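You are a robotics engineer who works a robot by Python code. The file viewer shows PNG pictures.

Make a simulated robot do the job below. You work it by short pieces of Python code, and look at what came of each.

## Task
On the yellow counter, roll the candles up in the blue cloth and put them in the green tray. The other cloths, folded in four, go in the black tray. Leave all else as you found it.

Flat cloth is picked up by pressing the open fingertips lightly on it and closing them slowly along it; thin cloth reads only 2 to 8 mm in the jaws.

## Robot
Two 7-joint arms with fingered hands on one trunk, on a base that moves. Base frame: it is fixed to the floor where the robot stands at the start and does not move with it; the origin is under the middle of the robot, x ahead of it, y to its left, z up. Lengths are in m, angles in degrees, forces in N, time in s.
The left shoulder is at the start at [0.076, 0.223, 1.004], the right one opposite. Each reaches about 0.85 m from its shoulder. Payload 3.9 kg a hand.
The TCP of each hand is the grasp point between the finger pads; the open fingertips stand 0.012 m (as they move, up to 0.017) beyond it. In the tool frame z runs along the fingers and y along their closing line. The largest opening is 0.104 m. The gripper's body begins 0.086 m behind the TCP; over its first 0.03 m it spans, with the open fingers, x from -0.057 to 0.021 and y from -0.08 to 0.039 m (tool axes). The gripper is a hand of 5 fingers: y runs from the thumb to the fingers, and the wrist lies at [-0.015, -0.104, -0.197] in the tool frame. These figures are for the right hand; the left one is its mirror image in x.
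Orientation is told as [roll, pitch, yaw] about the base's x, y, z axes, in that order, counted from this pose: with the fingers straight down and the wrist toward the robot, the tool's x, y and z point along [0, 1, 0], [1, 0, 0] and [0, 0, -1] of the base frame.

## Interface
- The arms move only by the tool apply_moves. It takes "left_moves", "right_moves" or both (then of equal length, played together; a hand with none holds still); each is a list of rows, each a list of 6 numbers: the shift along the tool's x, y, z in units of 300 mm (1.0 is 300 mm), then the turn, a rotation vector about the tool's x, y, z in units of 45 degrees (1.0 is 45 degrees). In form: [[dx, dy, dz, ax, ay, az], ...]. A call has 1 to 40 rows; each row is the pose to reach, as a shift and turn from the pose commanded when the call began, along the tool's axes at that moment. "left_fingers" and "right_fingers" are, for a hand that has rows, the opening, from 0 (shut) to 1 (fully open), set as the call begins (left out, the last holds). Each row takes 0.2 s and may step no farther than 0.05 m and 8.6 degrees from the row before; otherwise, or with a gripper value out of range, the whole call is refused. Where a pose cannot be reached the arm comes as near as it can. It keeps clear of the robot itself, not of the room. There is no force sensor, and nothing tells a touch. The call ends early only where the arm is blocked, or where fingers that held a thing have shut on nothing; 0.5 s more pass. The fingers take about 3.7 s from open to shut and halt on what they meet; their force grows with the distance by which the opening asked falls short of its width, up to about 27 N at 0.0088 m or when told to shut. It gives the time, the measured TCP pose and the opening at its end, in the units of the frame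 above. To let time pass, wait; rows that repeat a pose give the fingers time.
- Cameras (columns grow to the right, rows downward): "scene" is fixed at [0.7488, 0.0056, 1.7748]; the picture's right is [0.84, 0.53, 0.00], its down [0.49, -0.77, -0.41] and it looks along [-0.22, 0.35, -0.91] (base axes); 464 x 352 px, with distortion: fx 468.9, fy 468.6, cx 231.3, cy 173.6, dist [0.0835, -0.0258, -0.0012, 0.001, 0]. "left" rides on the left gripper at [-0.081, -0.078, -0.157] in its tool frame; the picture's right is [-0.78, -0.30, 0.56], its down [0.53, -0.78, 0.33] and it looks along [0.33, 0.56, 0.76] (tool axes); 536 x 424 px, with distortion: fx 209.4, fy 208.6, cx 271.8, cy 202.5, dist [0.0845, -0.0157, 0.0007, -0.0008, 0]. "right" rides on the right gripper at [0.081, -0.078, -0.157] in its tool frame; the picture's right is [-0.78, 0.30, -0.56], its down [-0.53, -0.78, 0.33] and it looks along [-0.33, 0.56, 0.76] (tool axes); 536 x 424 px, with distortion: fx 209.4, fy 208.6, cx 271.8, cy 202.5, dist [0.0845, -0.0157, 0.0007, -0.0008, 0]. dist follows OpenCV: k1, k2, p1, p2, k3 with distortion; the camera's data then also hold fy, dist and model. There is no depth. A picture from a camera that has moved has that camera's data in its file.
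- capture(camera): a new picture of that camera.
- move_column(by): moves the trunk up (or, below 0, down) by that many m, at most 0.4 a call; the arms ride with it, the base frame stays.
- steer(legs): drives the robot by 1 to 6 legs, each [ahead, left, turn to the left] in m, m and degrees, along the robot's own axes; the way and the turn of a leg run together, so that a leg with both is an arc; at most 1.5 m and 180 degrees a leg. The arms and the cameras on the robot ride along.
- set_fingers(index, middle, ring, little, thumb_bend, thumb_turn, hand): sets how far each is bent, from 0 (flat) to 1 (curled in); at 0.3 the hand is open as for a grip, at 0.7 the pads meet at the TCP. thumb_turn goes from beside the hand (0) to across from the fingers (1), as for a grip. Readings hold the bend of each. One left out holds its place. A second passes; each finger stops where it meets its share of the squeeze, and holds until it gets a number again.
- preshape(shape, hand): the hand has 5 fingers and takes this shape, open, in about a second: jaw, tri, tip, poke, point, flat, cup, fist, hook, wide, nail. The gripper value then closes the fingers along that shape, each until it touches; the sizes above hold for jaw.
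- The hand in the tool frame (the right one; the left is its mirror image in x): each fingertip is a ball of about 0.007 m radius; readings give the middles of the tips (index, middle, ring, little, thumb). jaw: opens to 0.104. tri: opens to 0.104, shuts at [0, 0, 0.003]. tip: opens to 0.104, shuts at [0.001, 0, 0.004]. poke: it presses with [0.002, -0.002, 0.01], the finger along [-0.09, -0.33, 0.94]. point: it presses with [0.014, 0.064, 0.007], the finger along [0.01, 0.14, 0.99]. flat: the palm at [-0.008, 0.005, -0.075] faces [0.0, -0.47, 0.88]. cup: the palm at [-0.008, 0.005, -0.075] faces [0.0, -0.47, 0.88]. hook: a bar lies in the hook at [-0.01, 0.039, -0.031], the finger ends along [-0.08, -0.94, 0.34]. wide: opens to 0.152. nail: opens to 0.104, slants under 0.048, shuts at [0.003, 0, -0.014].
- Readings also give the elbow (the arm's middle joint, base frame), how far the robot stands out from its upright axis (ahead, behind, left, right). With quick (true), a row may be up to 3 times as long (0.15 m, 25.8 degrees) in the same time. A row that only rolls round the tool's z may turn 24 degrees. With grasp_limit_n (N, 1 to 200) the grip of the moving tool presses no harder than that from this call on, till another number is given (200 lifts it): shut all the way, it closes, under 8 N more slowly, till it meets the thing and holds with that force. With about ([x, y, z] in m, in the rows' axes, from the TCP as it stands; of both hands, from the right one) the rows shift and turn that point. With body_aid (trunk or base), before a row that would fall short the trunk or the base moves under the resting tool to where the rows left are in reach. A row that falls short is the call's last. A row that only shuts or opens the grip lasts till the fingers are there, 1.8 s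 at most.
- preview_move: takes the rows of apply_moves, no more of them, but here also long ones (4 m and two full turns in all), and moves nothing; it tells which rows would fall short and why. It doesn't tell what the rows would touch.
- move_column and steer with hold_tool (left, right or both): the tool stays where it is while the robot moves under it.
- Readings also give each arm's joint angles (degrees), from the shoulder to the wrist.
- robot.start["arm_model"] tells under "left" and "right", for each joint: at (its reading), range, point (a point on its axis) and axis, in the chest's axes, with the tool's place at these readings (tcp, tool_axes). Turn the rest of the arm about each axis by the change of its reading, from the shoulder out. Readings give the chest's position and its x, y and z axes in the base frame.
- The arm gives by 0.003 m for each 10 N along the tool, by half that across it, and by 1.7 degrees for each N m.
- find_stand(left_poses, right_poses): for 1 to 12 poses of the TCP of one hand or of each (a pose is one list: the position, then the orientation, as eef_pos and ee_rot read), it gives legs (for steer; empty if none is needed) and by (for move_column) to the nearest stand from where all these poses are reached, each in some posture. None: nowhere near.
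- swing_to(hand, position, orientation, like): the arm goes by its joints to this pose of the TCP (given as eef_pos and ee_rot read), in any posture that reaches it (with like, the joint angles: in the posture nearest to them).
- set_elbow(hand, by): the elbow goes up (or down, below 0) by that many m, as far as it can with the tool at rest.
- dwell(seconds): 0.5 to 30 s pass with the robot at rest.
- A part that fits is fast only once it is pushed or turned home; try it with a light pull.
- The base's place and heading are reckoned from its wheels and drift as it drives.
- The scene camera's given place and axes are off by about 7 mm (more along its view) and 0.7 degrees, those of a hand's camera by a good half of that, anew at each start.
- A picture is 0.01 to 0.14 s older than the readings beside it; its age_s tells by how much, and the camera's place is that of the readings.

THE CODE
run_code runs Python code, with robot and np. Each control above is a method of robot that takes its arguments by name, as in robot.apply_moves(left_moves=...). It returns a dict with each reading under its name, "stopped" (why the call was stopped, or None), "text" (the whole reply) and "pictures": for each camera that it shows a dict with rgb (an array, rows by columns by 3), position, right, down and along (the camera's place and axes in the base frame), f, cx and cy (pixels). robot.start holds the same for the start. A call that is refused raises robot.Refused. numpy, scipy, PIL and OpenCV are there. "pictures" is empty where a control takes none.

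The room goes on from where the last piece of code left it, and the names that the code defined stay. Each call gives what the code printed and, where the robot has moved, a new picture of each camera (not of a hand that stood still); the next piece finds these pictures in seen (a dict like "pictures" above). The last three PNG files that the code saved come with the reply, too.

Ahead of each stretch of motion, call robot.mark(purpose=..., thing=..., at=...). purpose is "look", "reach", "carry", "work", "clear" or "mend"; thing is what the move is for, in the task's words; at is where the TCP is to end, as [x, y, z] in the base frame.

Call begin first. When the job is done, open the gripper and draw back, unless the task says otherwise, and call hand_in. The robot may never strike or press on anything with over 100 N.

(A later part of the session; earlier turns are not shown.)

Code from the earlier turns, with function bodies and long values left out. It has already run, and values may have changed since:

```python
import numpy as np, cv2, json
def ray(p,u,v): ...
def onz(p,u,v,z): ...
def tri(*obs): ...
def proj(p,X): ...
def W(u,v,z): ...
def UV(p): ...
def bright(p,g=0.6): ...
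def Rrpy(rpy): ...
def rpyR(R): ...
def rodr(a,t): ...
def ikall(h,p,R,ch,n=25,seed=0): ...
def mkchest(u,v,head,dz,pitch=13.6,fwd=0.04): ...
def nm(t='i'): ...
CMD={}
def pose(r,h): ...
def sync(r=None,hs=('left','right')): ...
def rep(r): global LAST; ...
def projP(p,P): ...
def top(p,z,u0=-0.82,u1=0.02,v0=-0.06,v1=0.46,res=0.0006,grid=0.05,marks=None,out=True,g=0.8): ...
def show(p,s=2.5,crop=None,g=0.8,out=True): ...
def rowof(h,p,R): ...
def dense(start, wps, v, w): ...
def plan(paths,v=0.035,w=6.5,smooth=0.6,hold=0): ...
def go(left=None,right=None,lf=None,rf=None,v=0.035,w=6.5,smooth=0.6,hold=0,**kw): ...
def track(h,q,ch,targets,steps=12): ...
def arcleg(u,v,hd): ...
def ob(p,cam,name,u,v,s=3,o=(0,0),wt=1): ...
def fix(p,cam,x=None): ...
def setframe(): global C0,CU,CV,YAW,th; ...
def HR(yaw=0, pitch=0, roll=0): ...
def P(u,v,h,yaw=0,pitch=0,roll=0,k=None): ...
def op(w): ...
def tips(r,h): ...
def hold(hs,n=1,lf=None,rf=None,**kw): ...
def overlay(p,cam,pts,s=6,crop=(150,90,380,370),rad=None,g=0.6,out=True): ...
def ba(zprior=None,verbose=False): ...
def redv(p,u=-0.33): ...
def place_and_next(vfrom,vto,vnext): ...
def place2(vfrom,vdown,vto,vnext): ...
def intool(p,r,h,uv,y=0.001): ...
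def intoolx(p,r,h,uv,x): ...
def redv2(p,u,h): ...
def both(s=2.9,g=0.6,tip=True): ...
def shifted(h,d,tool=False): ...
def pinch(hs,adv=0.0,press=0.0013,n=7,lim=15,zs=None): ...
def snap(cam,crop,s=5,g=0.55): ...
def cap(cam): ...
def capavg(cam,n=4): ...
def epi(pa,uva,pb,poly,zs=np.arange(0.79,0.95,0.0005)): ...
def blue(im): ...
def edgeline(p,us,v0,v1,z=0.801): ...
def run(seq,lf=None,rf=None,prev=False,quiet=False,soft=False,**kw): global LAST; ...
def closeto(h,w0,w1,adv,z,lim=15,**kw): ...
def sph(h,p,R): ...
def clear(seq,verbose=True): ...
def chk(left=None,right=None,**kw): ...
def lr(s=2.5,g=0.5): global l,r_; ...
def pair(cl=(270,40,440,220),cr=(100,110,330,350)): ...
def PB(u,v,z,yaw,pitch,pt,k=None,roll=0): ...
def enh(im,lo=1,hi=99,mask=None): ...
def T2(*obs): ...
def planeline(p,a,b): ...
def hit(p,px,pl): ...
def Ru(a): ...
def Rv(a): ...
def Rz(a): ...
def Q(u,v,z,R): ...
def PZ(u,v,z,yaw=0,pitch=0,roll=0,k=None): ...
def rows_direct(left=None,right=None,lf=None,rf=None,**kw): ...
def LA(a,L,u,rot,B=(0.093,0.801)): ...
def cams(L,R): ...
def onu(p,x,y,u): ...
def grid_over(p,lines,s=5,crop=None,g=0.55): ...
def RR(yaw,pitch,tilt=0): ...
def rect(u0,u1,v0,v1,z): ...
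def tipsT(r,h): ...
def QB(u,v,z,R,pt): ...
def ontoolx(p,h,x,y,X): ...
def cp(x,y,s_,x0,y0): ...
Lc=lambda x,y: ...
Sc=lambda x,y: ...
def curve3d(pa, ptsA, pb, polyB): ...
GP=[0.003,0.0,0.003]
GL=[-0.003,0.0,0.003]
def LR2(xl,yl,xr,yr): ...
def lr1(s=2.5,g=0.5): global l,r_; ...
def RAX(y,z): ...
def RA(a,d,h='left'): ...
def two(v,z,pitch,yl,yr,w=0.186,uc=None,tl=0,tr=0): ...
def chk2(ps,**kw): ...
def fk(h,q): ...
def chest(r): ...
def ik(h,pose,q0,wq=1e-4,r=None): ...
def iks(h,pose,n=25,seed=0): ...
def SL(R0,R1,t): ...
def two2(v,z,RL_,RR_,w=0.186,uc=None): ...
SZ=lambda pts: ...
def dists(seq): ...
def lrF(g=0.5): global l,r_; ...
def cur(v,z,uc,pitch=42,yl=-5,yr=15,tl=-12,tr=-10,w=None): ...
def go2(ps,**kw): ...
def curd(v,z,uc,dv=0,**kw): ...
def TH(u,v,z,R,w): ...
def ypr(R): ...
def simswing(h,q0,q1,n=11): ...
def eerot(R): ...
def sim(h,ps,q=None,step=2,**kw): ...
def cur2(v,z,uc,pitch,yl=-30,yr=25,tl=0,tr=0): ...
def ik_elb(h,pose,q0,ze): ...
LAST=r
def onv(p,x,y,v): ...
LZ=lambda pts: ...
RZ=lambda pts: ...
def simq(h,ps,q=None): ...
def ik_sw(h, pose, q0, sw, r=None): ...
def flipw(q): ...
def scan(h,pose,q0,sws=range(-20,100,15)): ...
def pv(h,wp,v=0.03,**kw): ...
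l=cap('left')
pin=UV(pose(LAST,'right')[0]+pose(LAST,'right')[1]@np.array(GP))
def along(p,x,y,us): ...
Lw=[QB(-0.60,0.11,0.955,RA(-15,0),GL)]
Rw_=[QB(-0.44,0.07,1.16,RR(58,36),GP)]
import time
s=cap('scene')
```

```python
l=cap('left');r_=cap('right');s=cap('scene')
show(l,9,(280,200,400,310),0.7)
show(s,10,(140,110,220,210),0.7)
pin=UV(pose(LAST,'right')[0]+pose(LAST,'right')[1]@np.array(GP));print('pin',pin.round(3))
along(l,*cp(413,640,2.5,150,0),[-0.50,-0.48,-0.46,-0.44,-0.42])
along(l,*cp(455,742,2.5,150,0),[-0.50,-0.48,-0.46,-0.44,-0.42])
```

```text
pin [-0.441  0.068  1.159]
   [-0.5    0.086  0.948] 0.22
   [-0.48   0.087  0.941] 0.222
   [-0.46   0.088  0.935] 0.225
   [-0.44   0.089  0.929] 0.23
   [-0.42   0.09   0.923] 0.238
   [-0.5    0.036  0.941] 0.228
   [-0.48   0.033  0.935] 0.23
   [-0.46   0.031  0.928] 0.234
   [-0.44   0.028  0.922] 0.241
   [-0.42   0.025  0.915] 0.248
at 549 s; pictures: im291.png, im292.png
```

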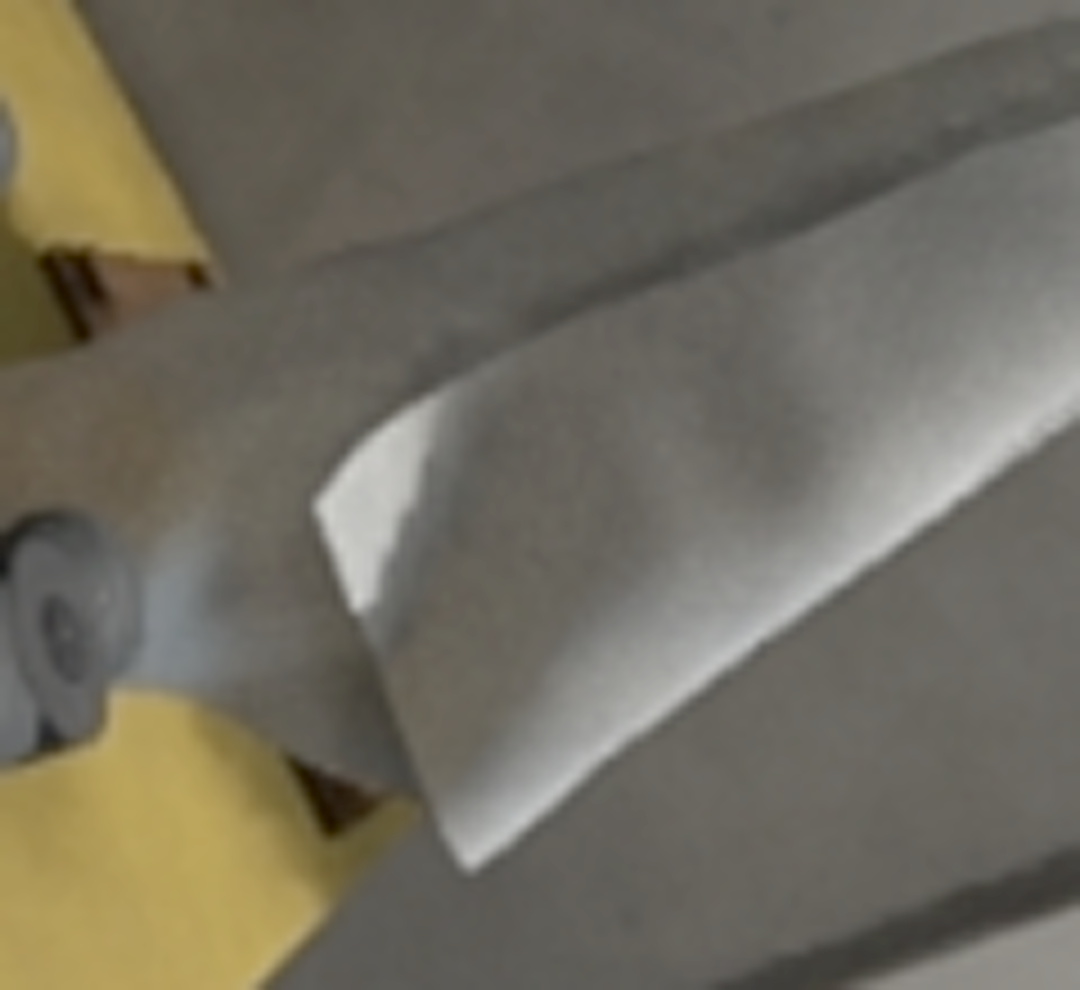

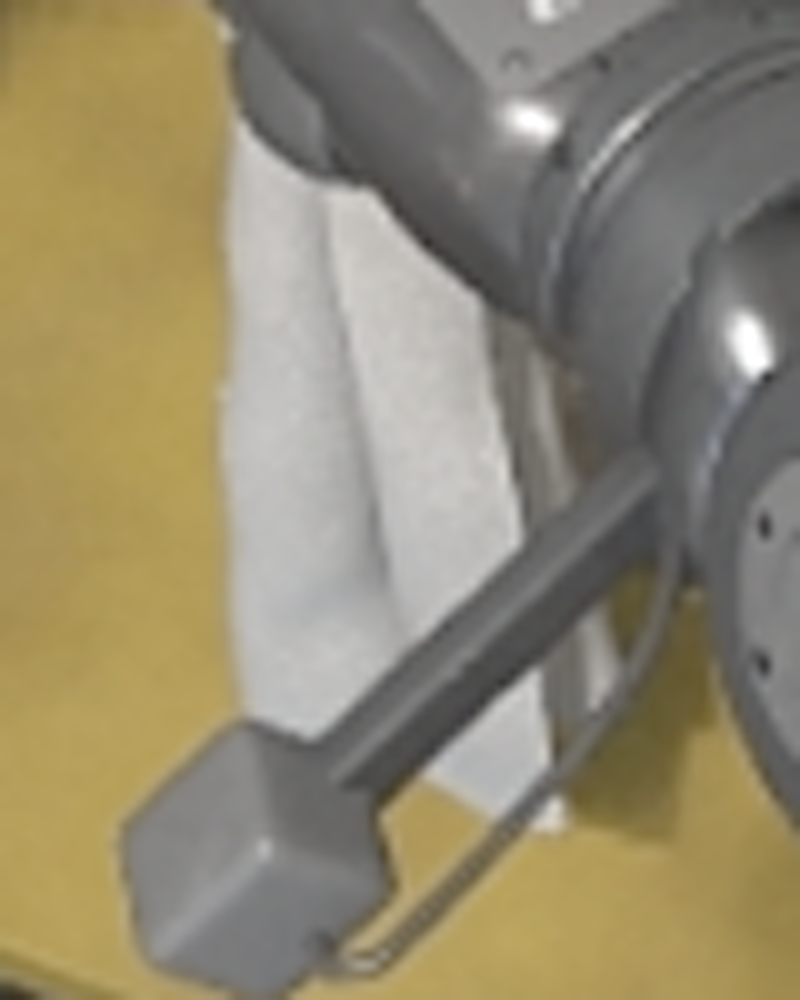

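```python
print('tip',T2((l,*cp(315,505,9,280,200)),(s,*cp(222,392,10,140,110))))
print('fold',T2((l,*cp(470,875,9,280,200)),(s,*cp(250,720,10,140,110))))
print('fold r',T2((l,*cp(470,875,9,280,200)),(r_,*cp(1195-965,1030,2.5,0,0))))
for a in(-35,-45,-55):
  for d in(0,12):
    wp=[QB(-0.53,0.125,0.95,RA(a,d),GL),QB(-0.465,0.08,0.948,RA(a,d),GL)]
    o=simq('left',plan({'left':wp})['left'][::2]+[wp[-1]]);print(a,d,round(max(x[1] for x in o),4),o[-1][0].round().astype(int),o[-1][2].round(2),pv('left',wp)[1][:60].replace('\n',' '),clear(plan({'left':wp}),False))
```

```text
tip (array([-0.4815,  0.0858,  0.9411]), [0.0014, 0.0014])
fold (array([-0.4512,  0.0283,  0.925 ]), [0.0007, 0.0007])
fold r (array([-0.4353,  0.0251,  0.9195]), [0.0017, 0.0017])
-35 0 0.0 [ 45   6 -51  44 138 -55 -17] [-0.84 -0.14  1.02] every row is in reach left  {}
-35 12 0.0 [ 48  12 -58  55 130 -47 -10] [-0.87 -0.13  1.03] every row is in reach left  {}
-45 0 0.0094 [ 58  -7 -50   7 138 -79 -27] [-0.76 -0.11  1.08] left hand would fall short: row 5, 6, 7 (row 5: the arm is s {}
-45 12 0.0001 [ 54   4 -57  35 132 -64 -18] [-0.82 -0.11  1.06] every row is in reach left  {('left', 'shelf'): (0.032, 6, 5)}
-55 0 0.0336 [ 60  -8 -51   7 135 -83 -25] [-0.76 -0.1   1.09] left hand would fall short: row 5, 6, 7, 8, 9, 10 (row 5: th {}
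-55 12 0.0216 [ 63  -8 -56   7 132 -81 -29] [-0.75 -0.09  1.11] left hand would fall short: row 6, 7, 8, 9, 10, 11 (row 6: t {('left', 'shelf'): (0.02, 7, 5), ('left', 'brL2'): (0.03, 7, 5)}
at 549 s; pictures: scene
```

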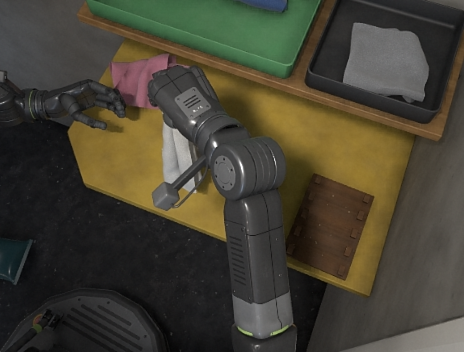

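```python
RL=RA(-40,6);zt=UV(W(0,0,0)+RL[:,2])-UV(W(0,0,0));print(zt)
tg=np.array([-0.470,0.079,0.953])
r=go(left=[QB(*(tg-0.038*zt),RL,GL)],v=0.028,soft=True)
l=cap('left');r_=cap('right');s=cap('scene')
show(l,7,(220,170,380,310),0.7)
show(s,10,(115,95,205,195),0.7)
print([UV(t).round(3) for t in tips(r,'left')])
```

```text
[ 0.7618 -0.6393 -0.1045]
t 550.6 stopped None
  left uvz [-0.5008  0.1044  0.9548] rot [-84.0, -0.3, 61.6] w 0.0341 elb [-0.85 -0.11  1.05] q [51, 8, -52, 38, 134, -64, -17]
  right uvz [-0.4376  0.0696  1.161 ] rot [-0.1, -36.1, 159.4] w 0.0 elb [-0.15 -0.26  1.1 ] q [48, 46, -26, 105, 99, -58, -28]
[array([-0.482,  0.12 ,  0.961]), array([-0.483,  0.121,  0.944]), array([-0.487,  0.125,  0.928]), array([-0.497,  0.136,  0.914]), array([-0.515,  0.083,  0.954])]
at 551 s; pictures: scene, left, im293.png, im294.png
```

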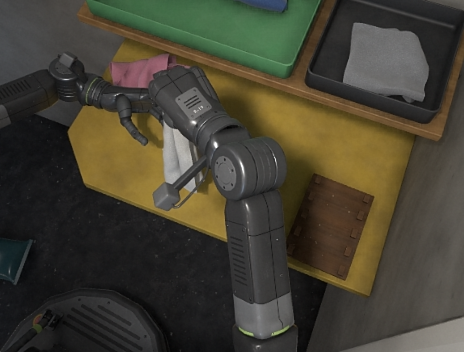

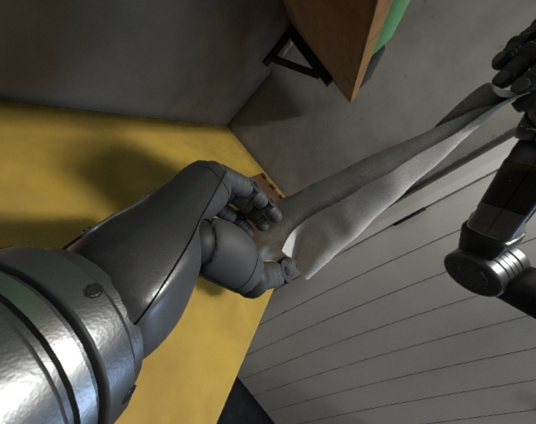

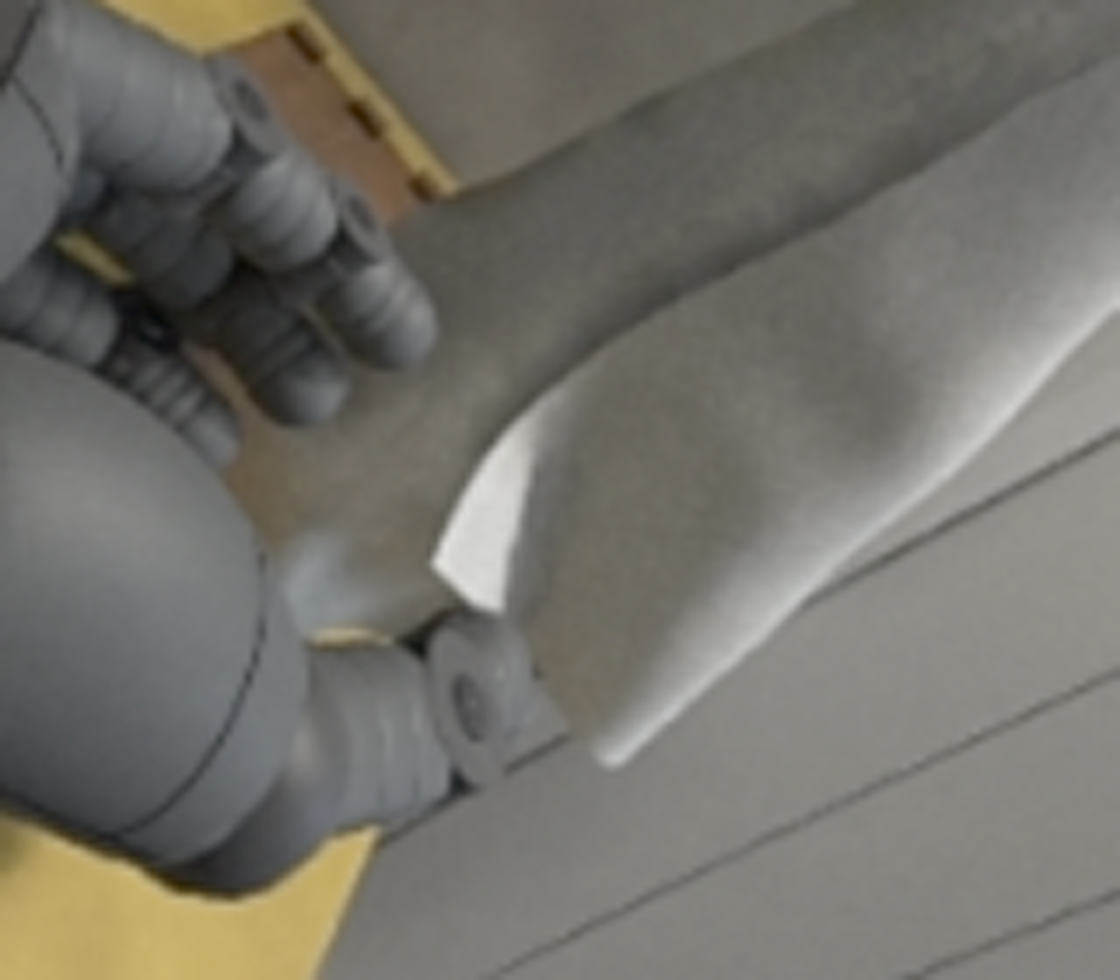

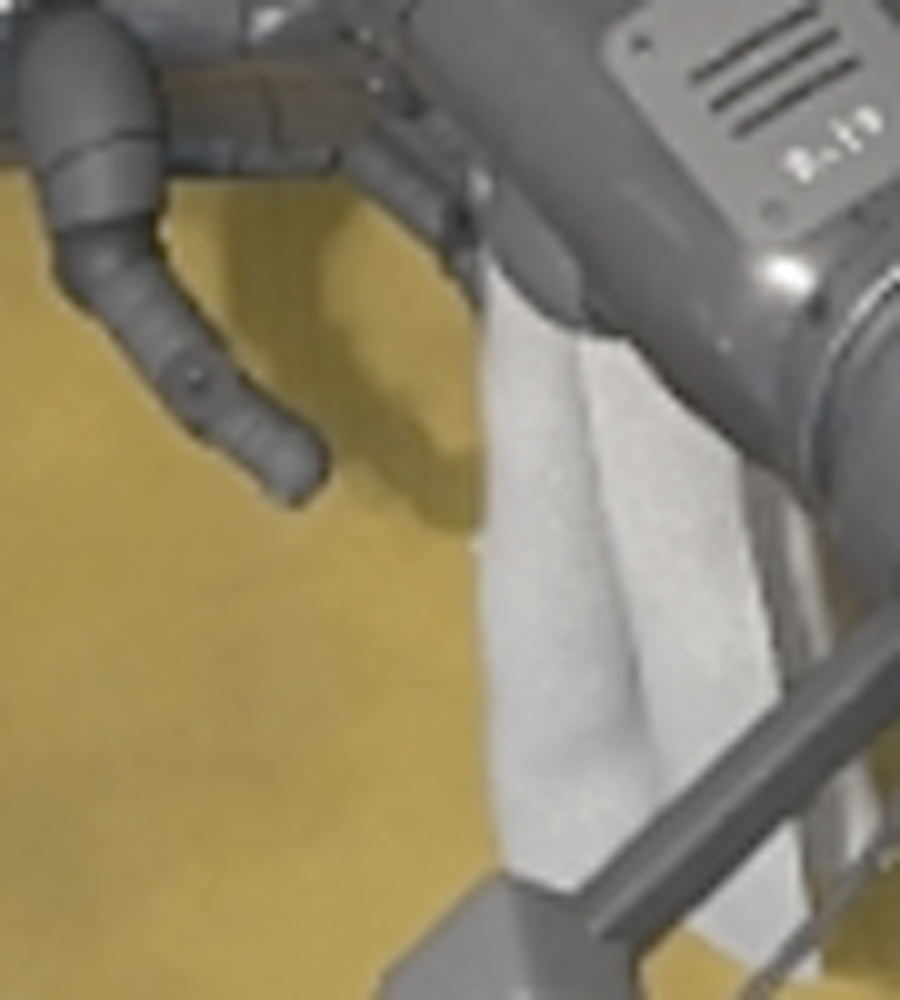

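```python
lprev=l
print('tip',T2((l,*cp(432,568,7,220,170)),(s,*cp(472,542,10,115,95))))
tg=np.array([-0.466,0.076,0.952])
r=go(left=[QB(*tg,RL,GL)],v=0.015,soft=True)
l=cap('left');r_=cap('right');s=cap('scene')
show(l,7,(220,170,380,310),0.7)
show(s,10,(115,95,205,195),0.7)
print([UV(t).round(3) for t in tips(r,'left')])
```

```text
tip (array([-0.4811,  0.0858,  0.9407]), [0.0013, 0.0013])
t 552.3 stopped None
  left uvz [-0.4677  0.0772  0.9508] rot [-84.1, -0.3, 61.6] w 0.0341 elb [-0.85 -0.13  1.03] q [48, 7, -53, 46, 132, -57, -14]
  right uvz [-0.4377  0.0697  1.1612] rot [-0.1, -36.1, 159.4] w 0.0 elb [-0.15 -0.26  1.1 ] q [48, 46, -26, 105, 99, -58, -28]
[array([-0.448,  0.092,  0.957]), array([-0.45 ,  0.094,  0.94 ]), array([-0.454,  0.098,  0.924]), array([-0.464,  0.109,  0.91 ]), array([-0.481,  0.056,  0.95 ])]
at 553 s; pictures: scene, left, im295.png, im296.png
```

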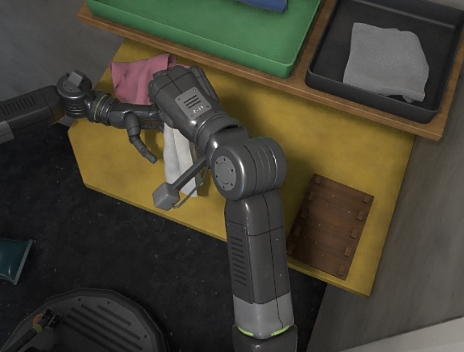

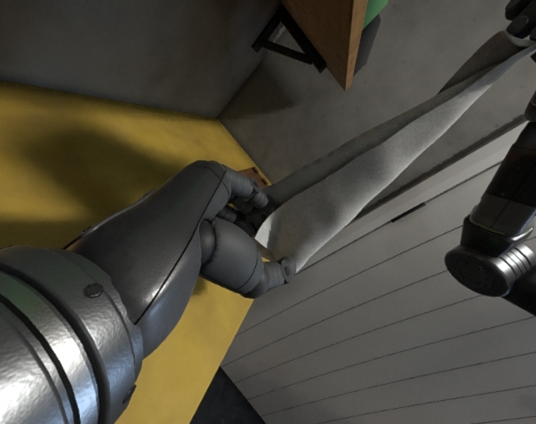

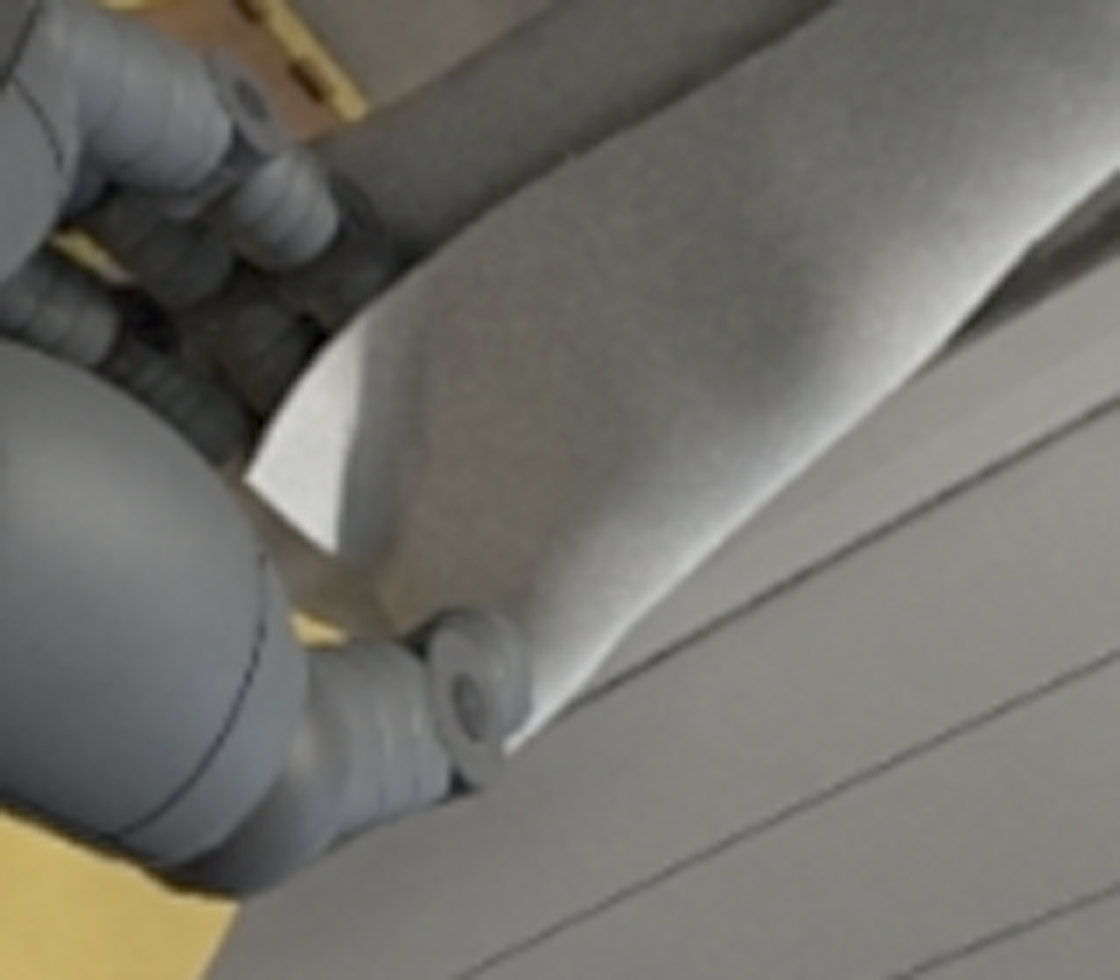

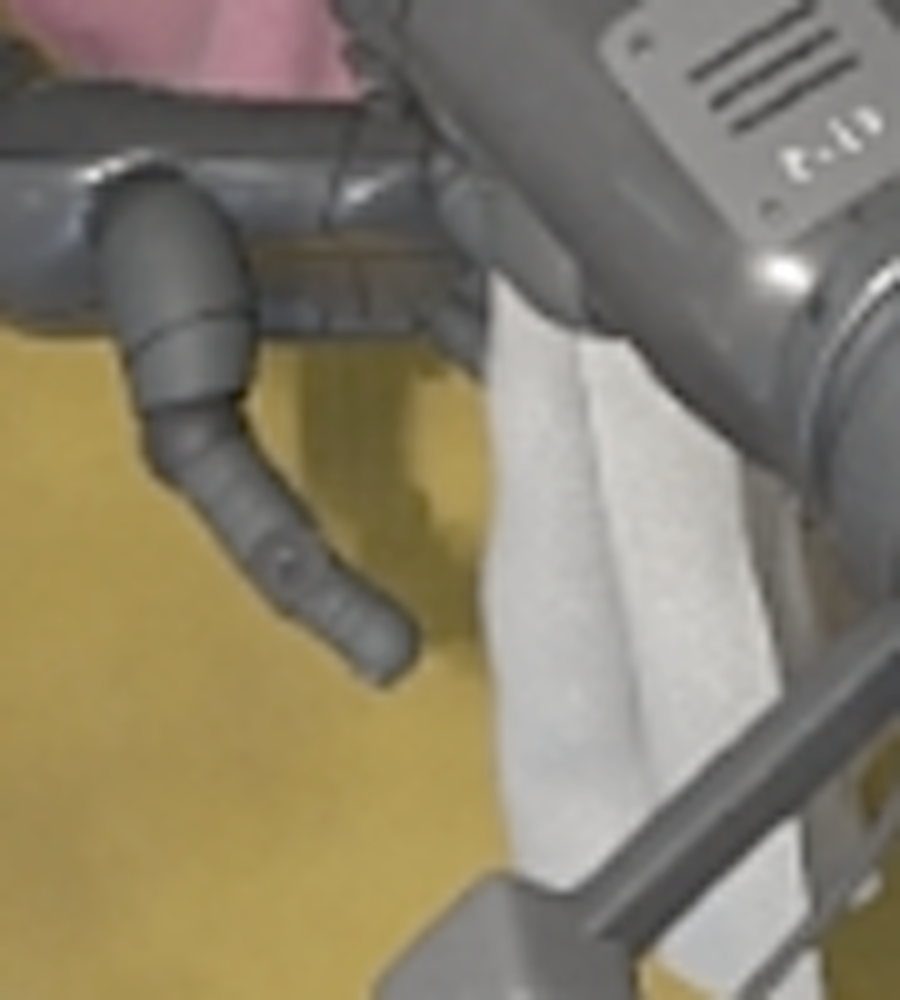

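```python
r=hold(['left'],7,lf=0,soft=True,grasp_limit_n=20)
l=cap('left');r_=cap('right');s=cap('scene')
show(l,7,(220,170,380,310),0.7)
print([UV(t).round(3) for t in tips(r,'left')])
pL=UV(pose(r,'left')[0]+pose(r,'left')[1]@np.array(GL));pR=UV(pose(r,'right')[0]+pose(r,'right')[1]@np.array(GP));print(pL,pR,np.linalg.norm(pL-pR))
```

```text
t 556.2 stopped None
  left uvz [-0.4683  0.0773  0.9506] rot [-84.1, -0.3, 61.6] w 0.0 elb [-0.85 -0.13  1.03] q [48, 7, -53, 46, 132, -58, -14]
  right uvz [-0.4376  0.0697  1.1611] rot [-0.1, -36.1, 159.4] w 0.0 elb [-0.15 -0.26  1.1 ] q [48, 46, -26, 105, 99, -58, -28]
[array([-0.463,  0.077,  0.956]), array([-0.466,  0.076,  0.938]), array([-0.471,  0.079,  0.923]), array([-0.48,  0.09,  0.91]), array([-0.47 ,  0.072,  0.948])]
[-0.4657  0.0752  0.9533] [-0.4407  0.0681  1.1587] 0.20704476100711375
at 556 s; pictures: scene, left, im297.png
```

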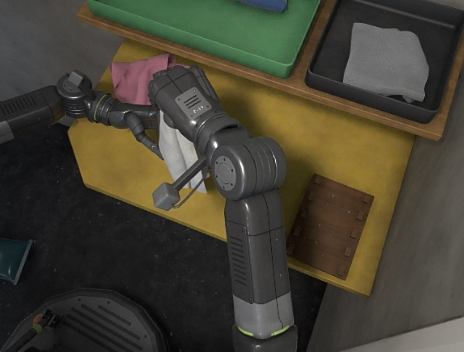

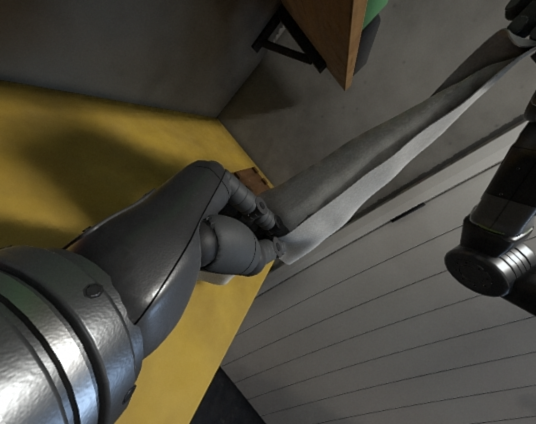

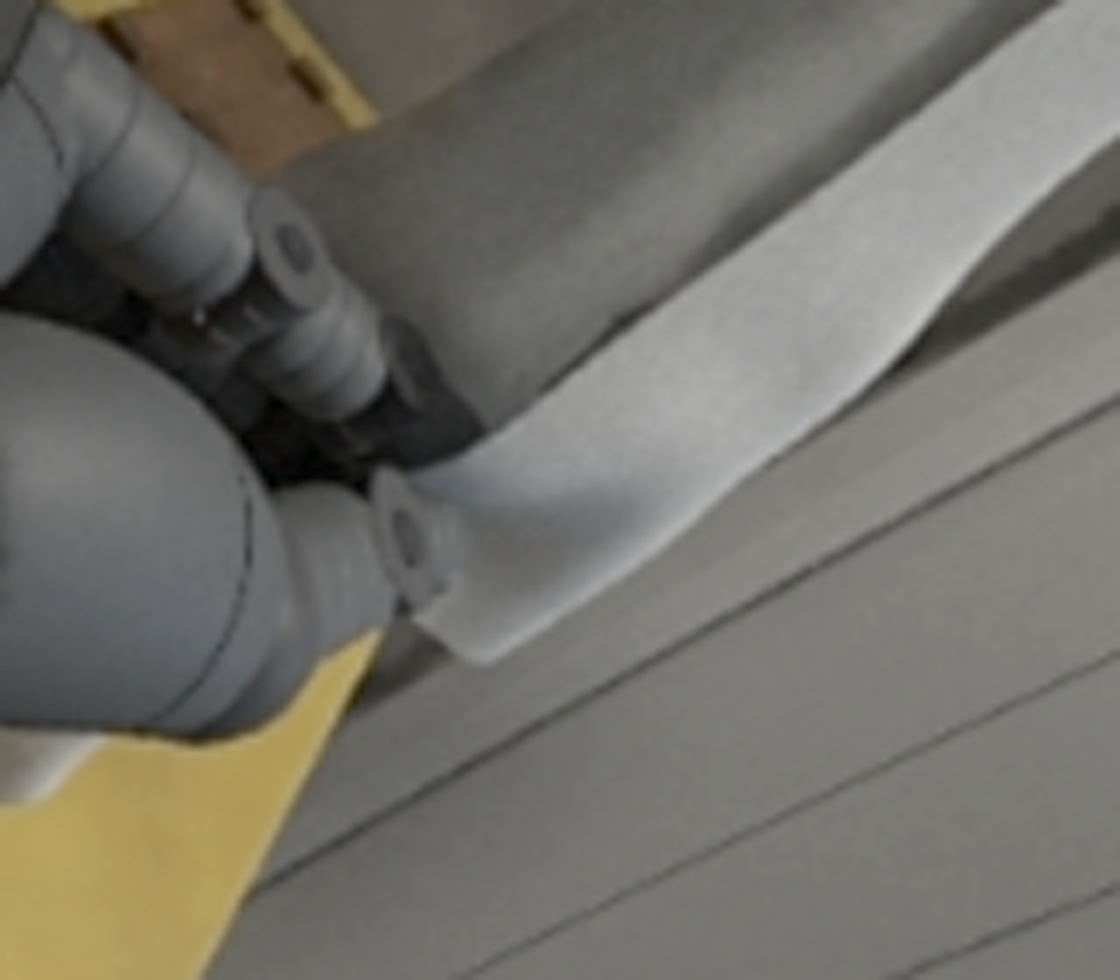

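```python
def pinch(h,ps=None):
    p_,R=(ps or CMD[h])[:2];return UV(p_+R@np.array(GL if h=='left' else GP))
def spread(tgt,n=6,d=None,dip=0.0):
    # move both pinches from now to tgt (pair of poses), turning the hem with a held spacing
    a0,b0=pinch('left'),pinch('right');a1,b1=pinch('left',tgt[0]),pinch('right',tgt[1])
    e0=(b0-a0);e1=(b1-a1);d0,d1=np.linalg.norm(e0),np.linalg.norm(e1);out=[]
    for t in np.linspace(0,1,n+1)[1:]:
        e=(1-t)*e0/d0+t*e1/d1;om=np.arccos(np.clip(e0@e1/d0/d1,-1,1));e=(np.sin((1-t)*om)*e0/d0+np.sin(t*om)*e1/d1)/np.sin(om)
        dd=(1-t)*d0+t*d1-dip*np.sin(np.pi*t);c=(1-t)*(a0+b0)/2+t*(a1+b1)/2
        out.append((QB(*(c-e*dd/2),SL(CMD['left'][1],tgt[0][1],t),GL),QB(*(c+e*dd/2),SL(CMD['right'][1],tgt[1][1],t),GP)))
    return out
Wd=0.205;uc=-0.45
KW=dict(yl=-12,yr=22,tl=-10,tr=12)
sp=spread(cur(-0.036,1.06,uc,**KW),dip=0.01)
f1=[cur(v,z,uc,**KW) for v,z in[(-0.036,0.96),(0,0.912),(0.09,0.868),(0.18,0.845),(0.16,0.878),(0.09,0.892),(0.02,0.862),(-0.004,0.82)]]
allp=sp+f1
S_=plan({'left':[p[0] for p in allp],'right':[p[1] for p in allp]});clear(S_);print(len(S_['left']),dists(S_)[:20])
for h in('left','right'):
    o=simq(h,S_[h])
    for i in list(range(0,len(o),3))+[len(o)-1]: x=o[i];print(h[0],i,pinch(h,S_[h][i]).round(2),x[0].round().astype(int),round(x[1],4),x[2].round(2))
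chk(left=[p[0] for p in allp],right=[p[1] for p in allp])
```

```text
clear {}
35 [0.208, 0.205, 0.204, 0.202, 0.2, 0.199, 0.198, 0.197, 0.197, 0.196, 0.196, 0.197, 0.198, 0.199, 0.2, 0.201, 0.203, 0.205, 0.205, 0.205]
l 0 [-0.47  0.07  0.95] [ 47  10 -54  52 130 -54 -12] 0.0 [-0.86 -0.13  1.03]
l 3 [-0.49  0.05  0.96] [ 50  26 -66  82 111 -29   9] 0.0 [-0.95 -0.13  1.05]
l 6 [-0.51  0.03  0.98] [ 47  32 -64 104  54 -32  55] 0.0 [-0.98 -0.15  1.05]
l 9 [-0.53  0.01  1.  ] [ 42  30 -60 120  22 -55  69] 0.0 [-0.97 -0.16  1.03]
l 12 [-0.54 -0.01  1.02] [ 43  25 -65 130   1 -79  69] 0.0 [-0.94 -0.15  1.02]
l 15 [-0.55 -0.03  1.05] [  47   15  -76  133  -18 -101   63] 0.0 [-0.89 -0.14  1.03]
l 18 [-0.55 -0.04  1.01] [  46   13  -88  128  -32 -106   64] 0.0 [-0.87 -0.14  1.02]
l 21 [-0.55 -0.    0.92] [ 42  17 -92 114 -36 -92  77] 0.0 [-0.9  -0.16  1.  ]
l 24 [-0.55  0.09  0.87] [ 45  17 -90  95 -33 -75  85] 0.0 [-0.9  -0.15  1.02]
l 27 [-0.55  0.17  0.86] [ 50  13 -87  79 -31 -63  89] 0.0 [-0.88 -0.13  1.03]
l 30 [-0.55  0.09  0.89] [ 46  17 -89  98 -31 -77  83] 0.0 [-0.9  -0.14  1.02]
l 33 [-0.55  0.01  0.84] [ 38  16 -96 100 -42 -84  88] 0.0 [-0.9  -0.18  0.99]
l 34 [-0.55 -0.    0.82] [ 36  16 -97  97 -43 -84  90] 0.0 [-0.89 -0.19  0.98]
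r 0 [-0.44  0.07  1.16] [ 48  47 -26 105  98 -57 -28] 0.0 [-0.15 -0.26  1.1 ]
r 3 [-0.41  0.05  1.15] [ 41  54 -22 113  94 -52 -23] 0.0 [-0.13 -0.3   1.1 ]
r 6 [-0.39  0.03  1.13] [ 32  61 -18 120  89 -45 -17] 0.0 [-0.11 -0.35  1.11]
r 9 [-0.37  0.01  1.12] [ 19  67 -12 127  79 -37  -9] 0.0 [-0.09 -0.39  1.12]
r 12 [-0.36 -0.01  1.1 ] [  2  67   0 133  64 -34   1] 0.0 [-0.1  -0.43  1.11]
r 15 [-0.35 -0.03  1.07] [-10  59   9 139  50 -38   6] 0.0 [-0.12 -0.46  1.07]
r 18 [-0.35 -0.04  1.01] [-19  50   6 137  39 -32   1] 0.0 [-0.15 -0.5   1.03]
r 21 [-0.35 -0.    0.92] [-13  45  -8 121  36 -20  -7] 0.0 [-0.17 -0.48  1.01]
r 24 [-0.35  0.09  0.87] [  8  42 -25  99  41 -13 -12] 0.0 [-0.18 -0.39  0.99]
r 27 [-0.35  0.17  0.86] [ 28  40 -43  80  50  -6 -14] 0.0 [-0.19 -0.31  1.02]
r 30 [-0.35  0.09  0.89] [  8  43 -24 102  39 -15  -9] 0.0 [-0.18 -0.39  1.  ]
r 33 [-0.35  0.01  0.84] [-10  43 -18 107  35  -6 -10] 0.0 [-0.18 -0.47  1.  ]
r 34 [-0.35 -0.    0.82] [-11  43 -19 105  34  -3 -11] 0.0 [-0.18 -0.47  1.  ]
clear {}
36 rows every row is in reach
left
at 556 s; pictures: scene
```

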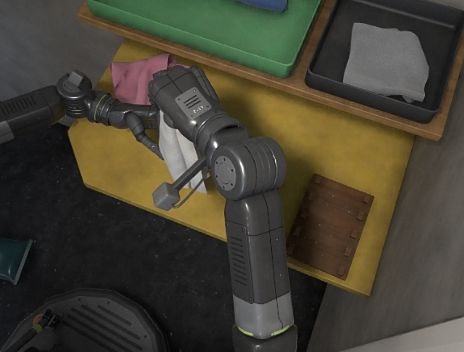

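```python
robot.mark(purpose='work',thing='white cloth (spread, first fold)',at=list(map(float,W(uc+Wd/2,-0.004,0.82))))
sp=spread(cur(-0.036,1.065,uc,**KW),dip=0.01)
r=go2(sp,soft=True)
time.sleep(3)
lrF(0.7)
s=cap('scene');show(s,4,(40,100,300,320))
```

```text
t 561.4 stopped None
  left uvz [-0.5556 -0.038   1.0686] rot [12.6, -39.2, 81.3] w 0.0 elb [-0.85 -0.11  1.06] q [55, 10, -86, 132, -23, -114, 63]
  right uvz [-0.346  -0.0387  1.0674] rot [-14.1, -36.8, 132.4] w 0.0 elb [-0.12 -0.48  1.07] q [-16, 58, 11, 142, 39, -37, 12]
at 567 s; pictures: scene, right, left, i298.png, im299.png
```

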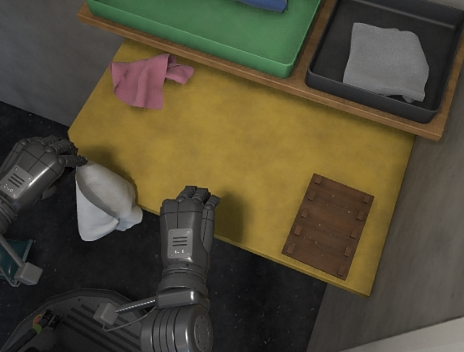

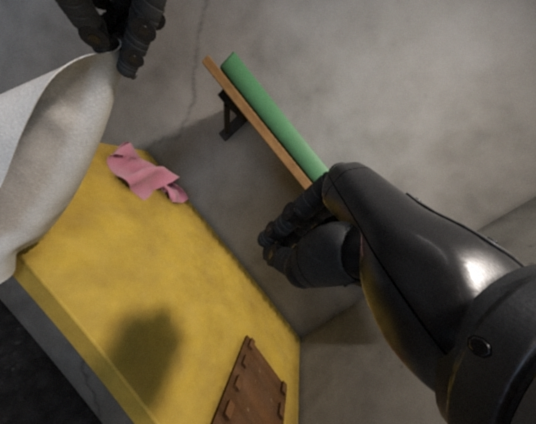

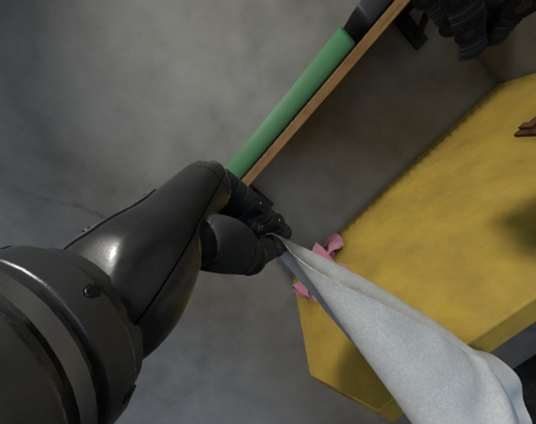

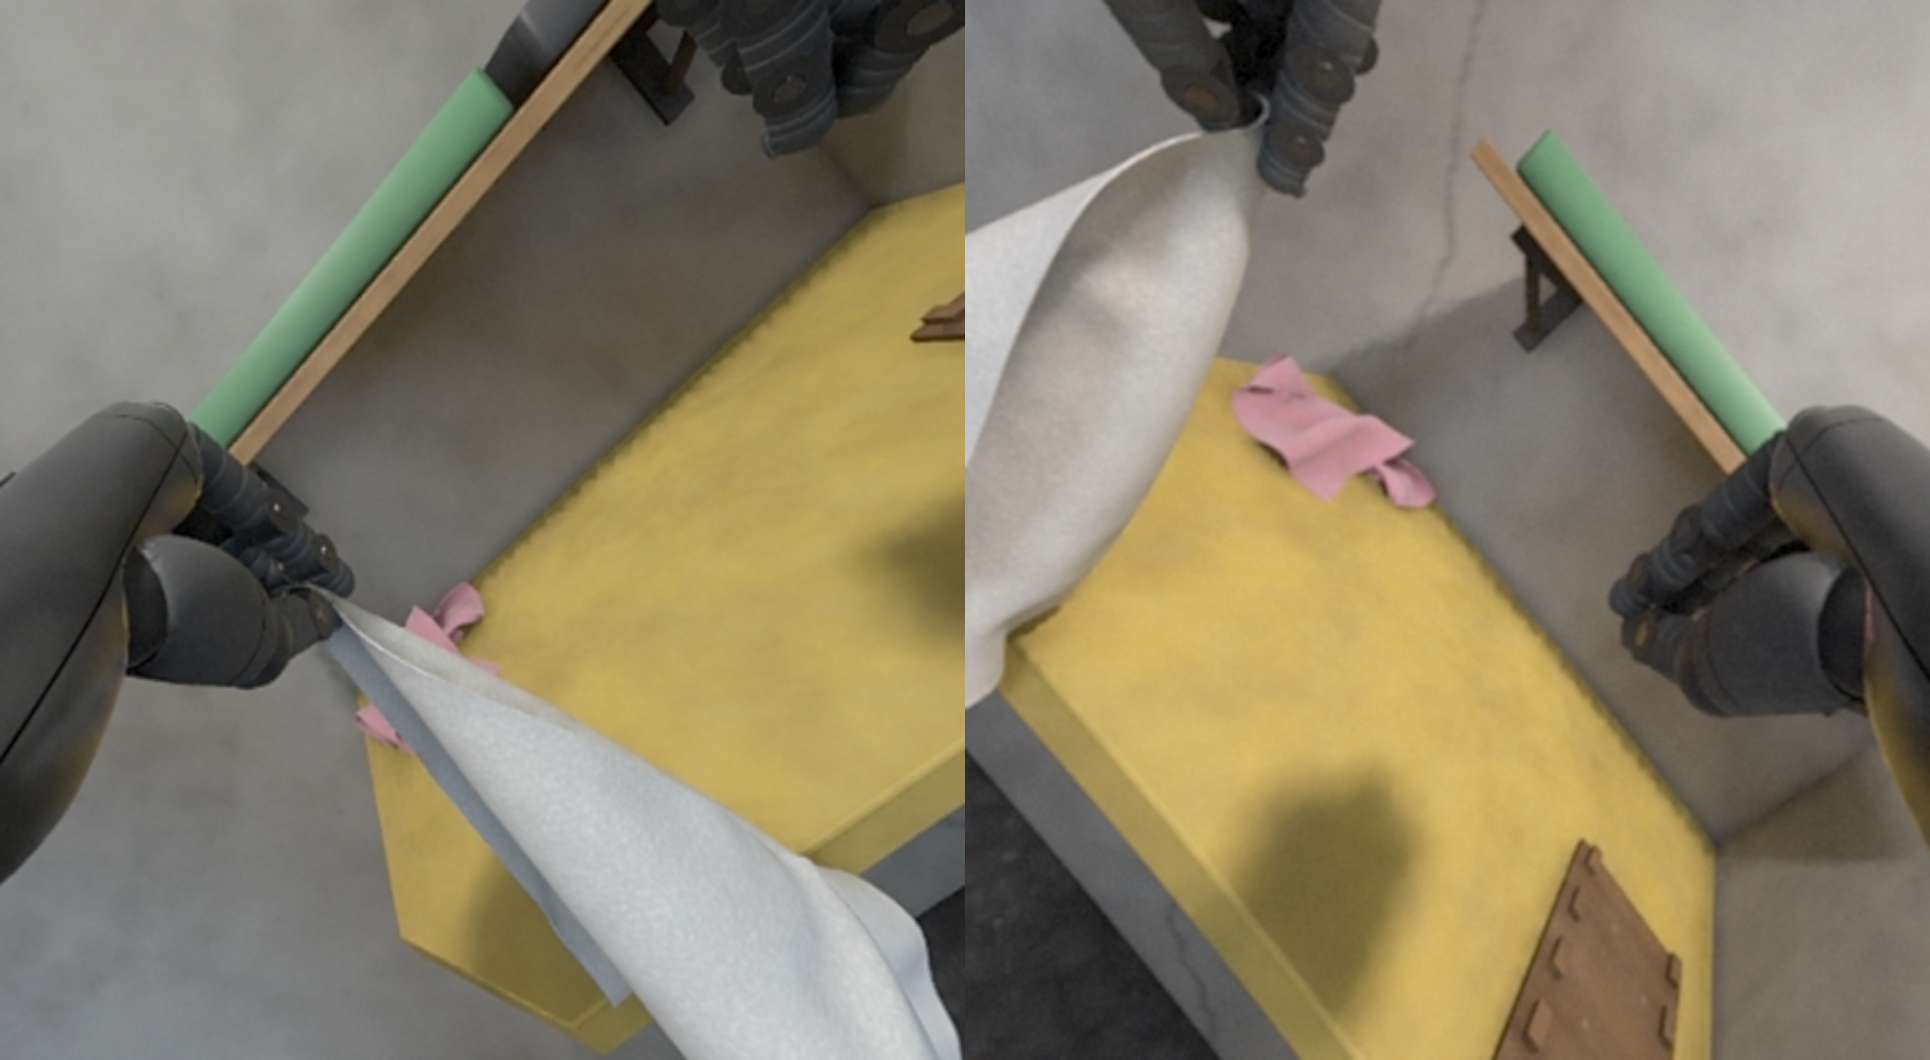

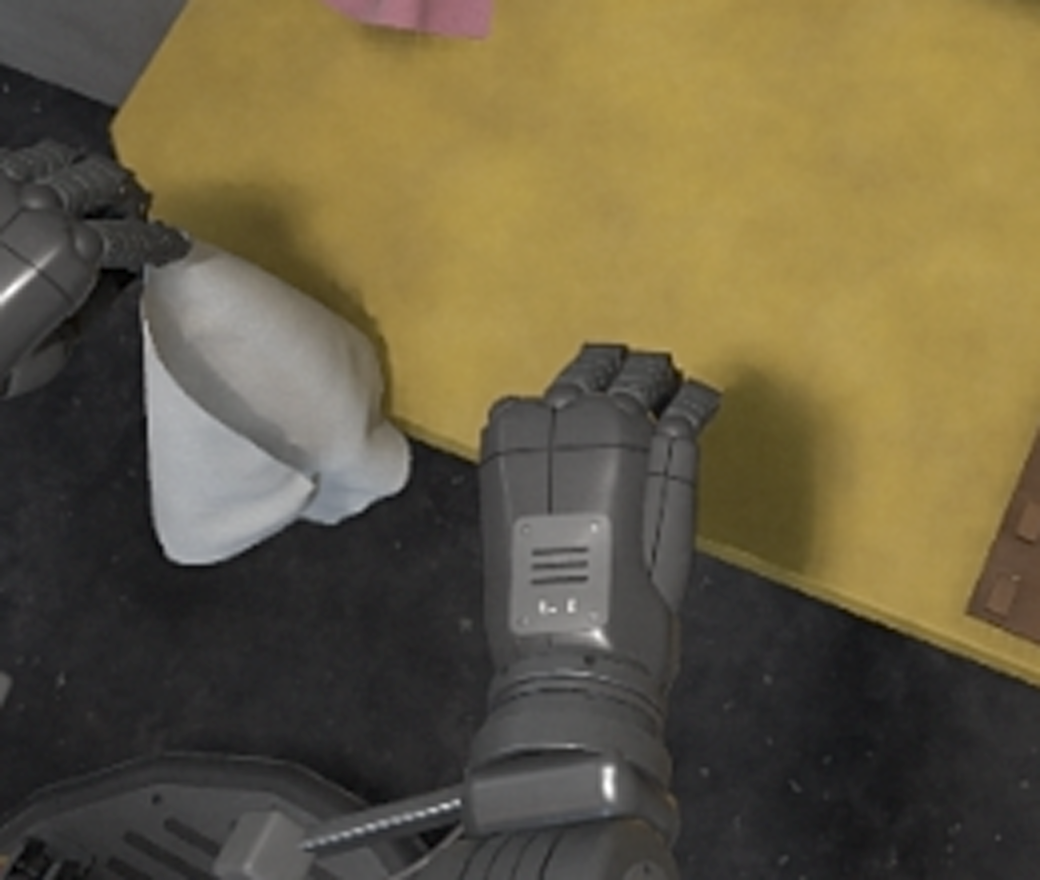

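```python
rep(hold(['right'],0) if False else LAST)
pin=pinch('left');print(pin)
print(T2((l,*cp(805,858,2.5,150,0)),(s,*cp(315,480,4,40,100))))
for z in(0.85,0.87,0.89,0.91):
    X=UV(onz(s,*cp(315,480,4,40,100),z));x,y=projP(l,np.array([W(*X)]));print(X.round(3),np.linalg.norm(X-pin).round(3),((x[0]+.5-150)*2.5).round(),((y[0]+.5)*2.5).round())
show(l,5,(260,210,536,424),0.9)
for a in(-40,-20,0):
  for d in(0,15):
    wp=[QB(-0.38,0.04,0.945,RA(a,d,'right'),GP),QB(-0.47,0.06,0.945,RA(a,d,'right'),GP)]
    o=simq('right',plan({'right':wp})['right'][::2]+[wp[-1]]);print(a,d,round(max(x[1] for x in o),4),o[-1][0].round().astype(int),o[-1][2].round(2),pv('right',wp)[1][:60].replace('\n',' '),clear(plan({'right':wp}),False))
```

```text
t 561.4 stopped None
  left uvz [-0.5556 -0.038   1.0686] rot [12.6, -39.2, 81.3] w 0.0 elb [-0.85 -0.11  1.06] q [55, 10, -86, 132, -23, -114, 63]
  right uvz [-0.346  -0.0387  1.0674] rot [-14.1, -36.8, 132.4] w 0.0 elb [-0.12 -0.48  1.07] q [-16, 58, 11, 142, 39, -37, 12]
[-0.5525 -0.036   1.065 ]
(array([-0.5057, -0.0714,  0.9065]), [0.0003, 0.0003])
[-0.526 -0.059  0.85 ] 0.218 827.0 955.0
[-0.519 -0.063  0.87 ] 0.2 819.0 923.0
[-0.512 -0.068  0.89 ] 0.182 810.0 889.0
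[-0.505 -0.072  0.91 ] 0.166 801.0 851.0
-40 0 0.0001 [  3  32 -35 105 110  19   8] [-0.23 -0.41  0.96] every row is in reach right  {}
-40 15 0.0 [ -7  -3   0 113  31 -34  47] [-0.42 -0.44  0.91] every row is in reach right  {}
-20 0 0.0 [  2  21 -13  96 107 -25   5] [-0.28 -0.41  0.93] every row is in reach right  {}
-20 15 0.0 [  3  23 -12 104  67 -31  38] [-0.27 -0.4   0.94] every row is in reach right  {}
0 0 0.0 [ 14  24 -15  80 118 -50  -2] [-0.26 -0.35  0.95] every row is in reach right  {}
0 15 0.0 [ 16  31 -19  89 101 -45  10] [-0.23 -0.34  0.97] every row is in reach right  {}
at 567 s; pictures: scene, im300.png
```

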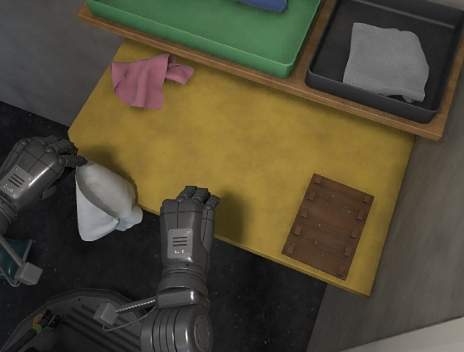

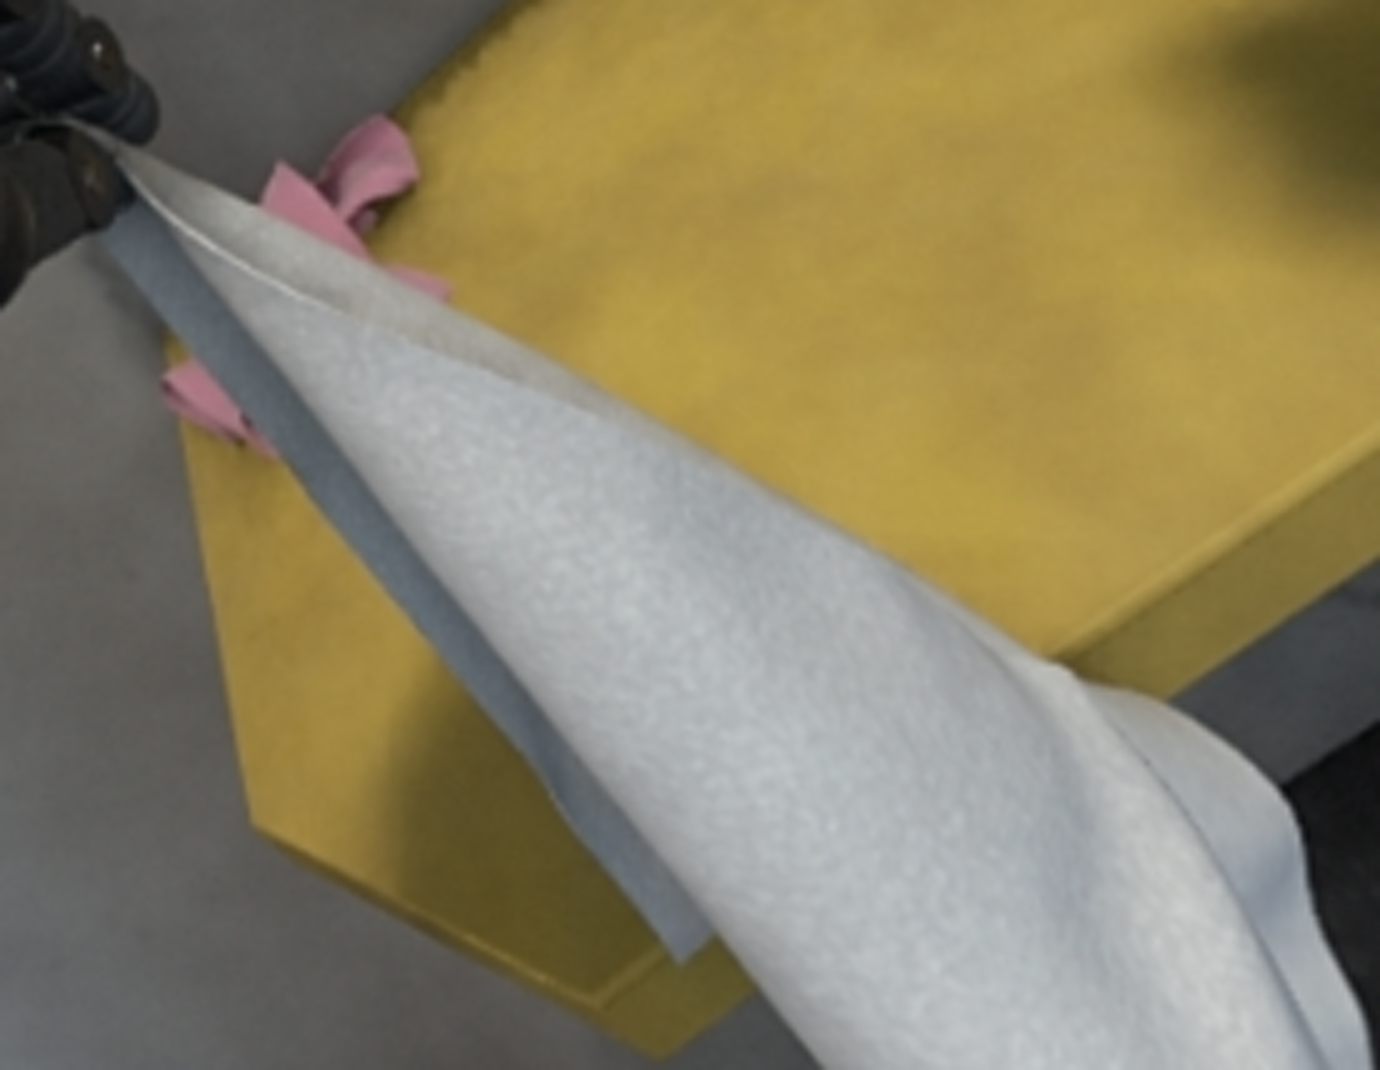

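```python
robot.mark(purpose='mend',thing='white cloth (pinch the slipped corner again)',at=list(map(float,W(-0.48,0.05,0.96))))
Lw=[QB(-0.55,0.0,1.11,RR(-12,46,-10),GL),QB(-0.54,0.08,1.15,RR(-10,50,-8),GL)]
Rw_=[QB(-0.36,0.0,1.0,SL(CMD['right'][1],RA(-12,10,'right'),0.55),GP),QB(-0.39,0.04,0.965,RA(-12,10,'right'),GP)]
S_=plan({'left':Lw,'right':Rw_},smooth=1.0);clear(S_)
for h in('left','right'):
    o=simq(h,S_[h]);print(h,round(max(x[1] for x in o),4),o[-1][0].round().astype(int),o[-1][2].round(2),min(x[0][5] for x in o).round())
chk(left=Lw,right=Rw_,smooth=1.0)
```

```text
clear {}
left 0.0 [ 65  14 -74 119 -15 -96  63] [-0.87 -0.08  1.11] -113.0
right 0.0 [  4  37  -9  97 109 -37  11] [-0.2  -0.41  0.98] -37.0
clear {}
18 rows every row is in reach
left
at 567 s; pictures: scene
```

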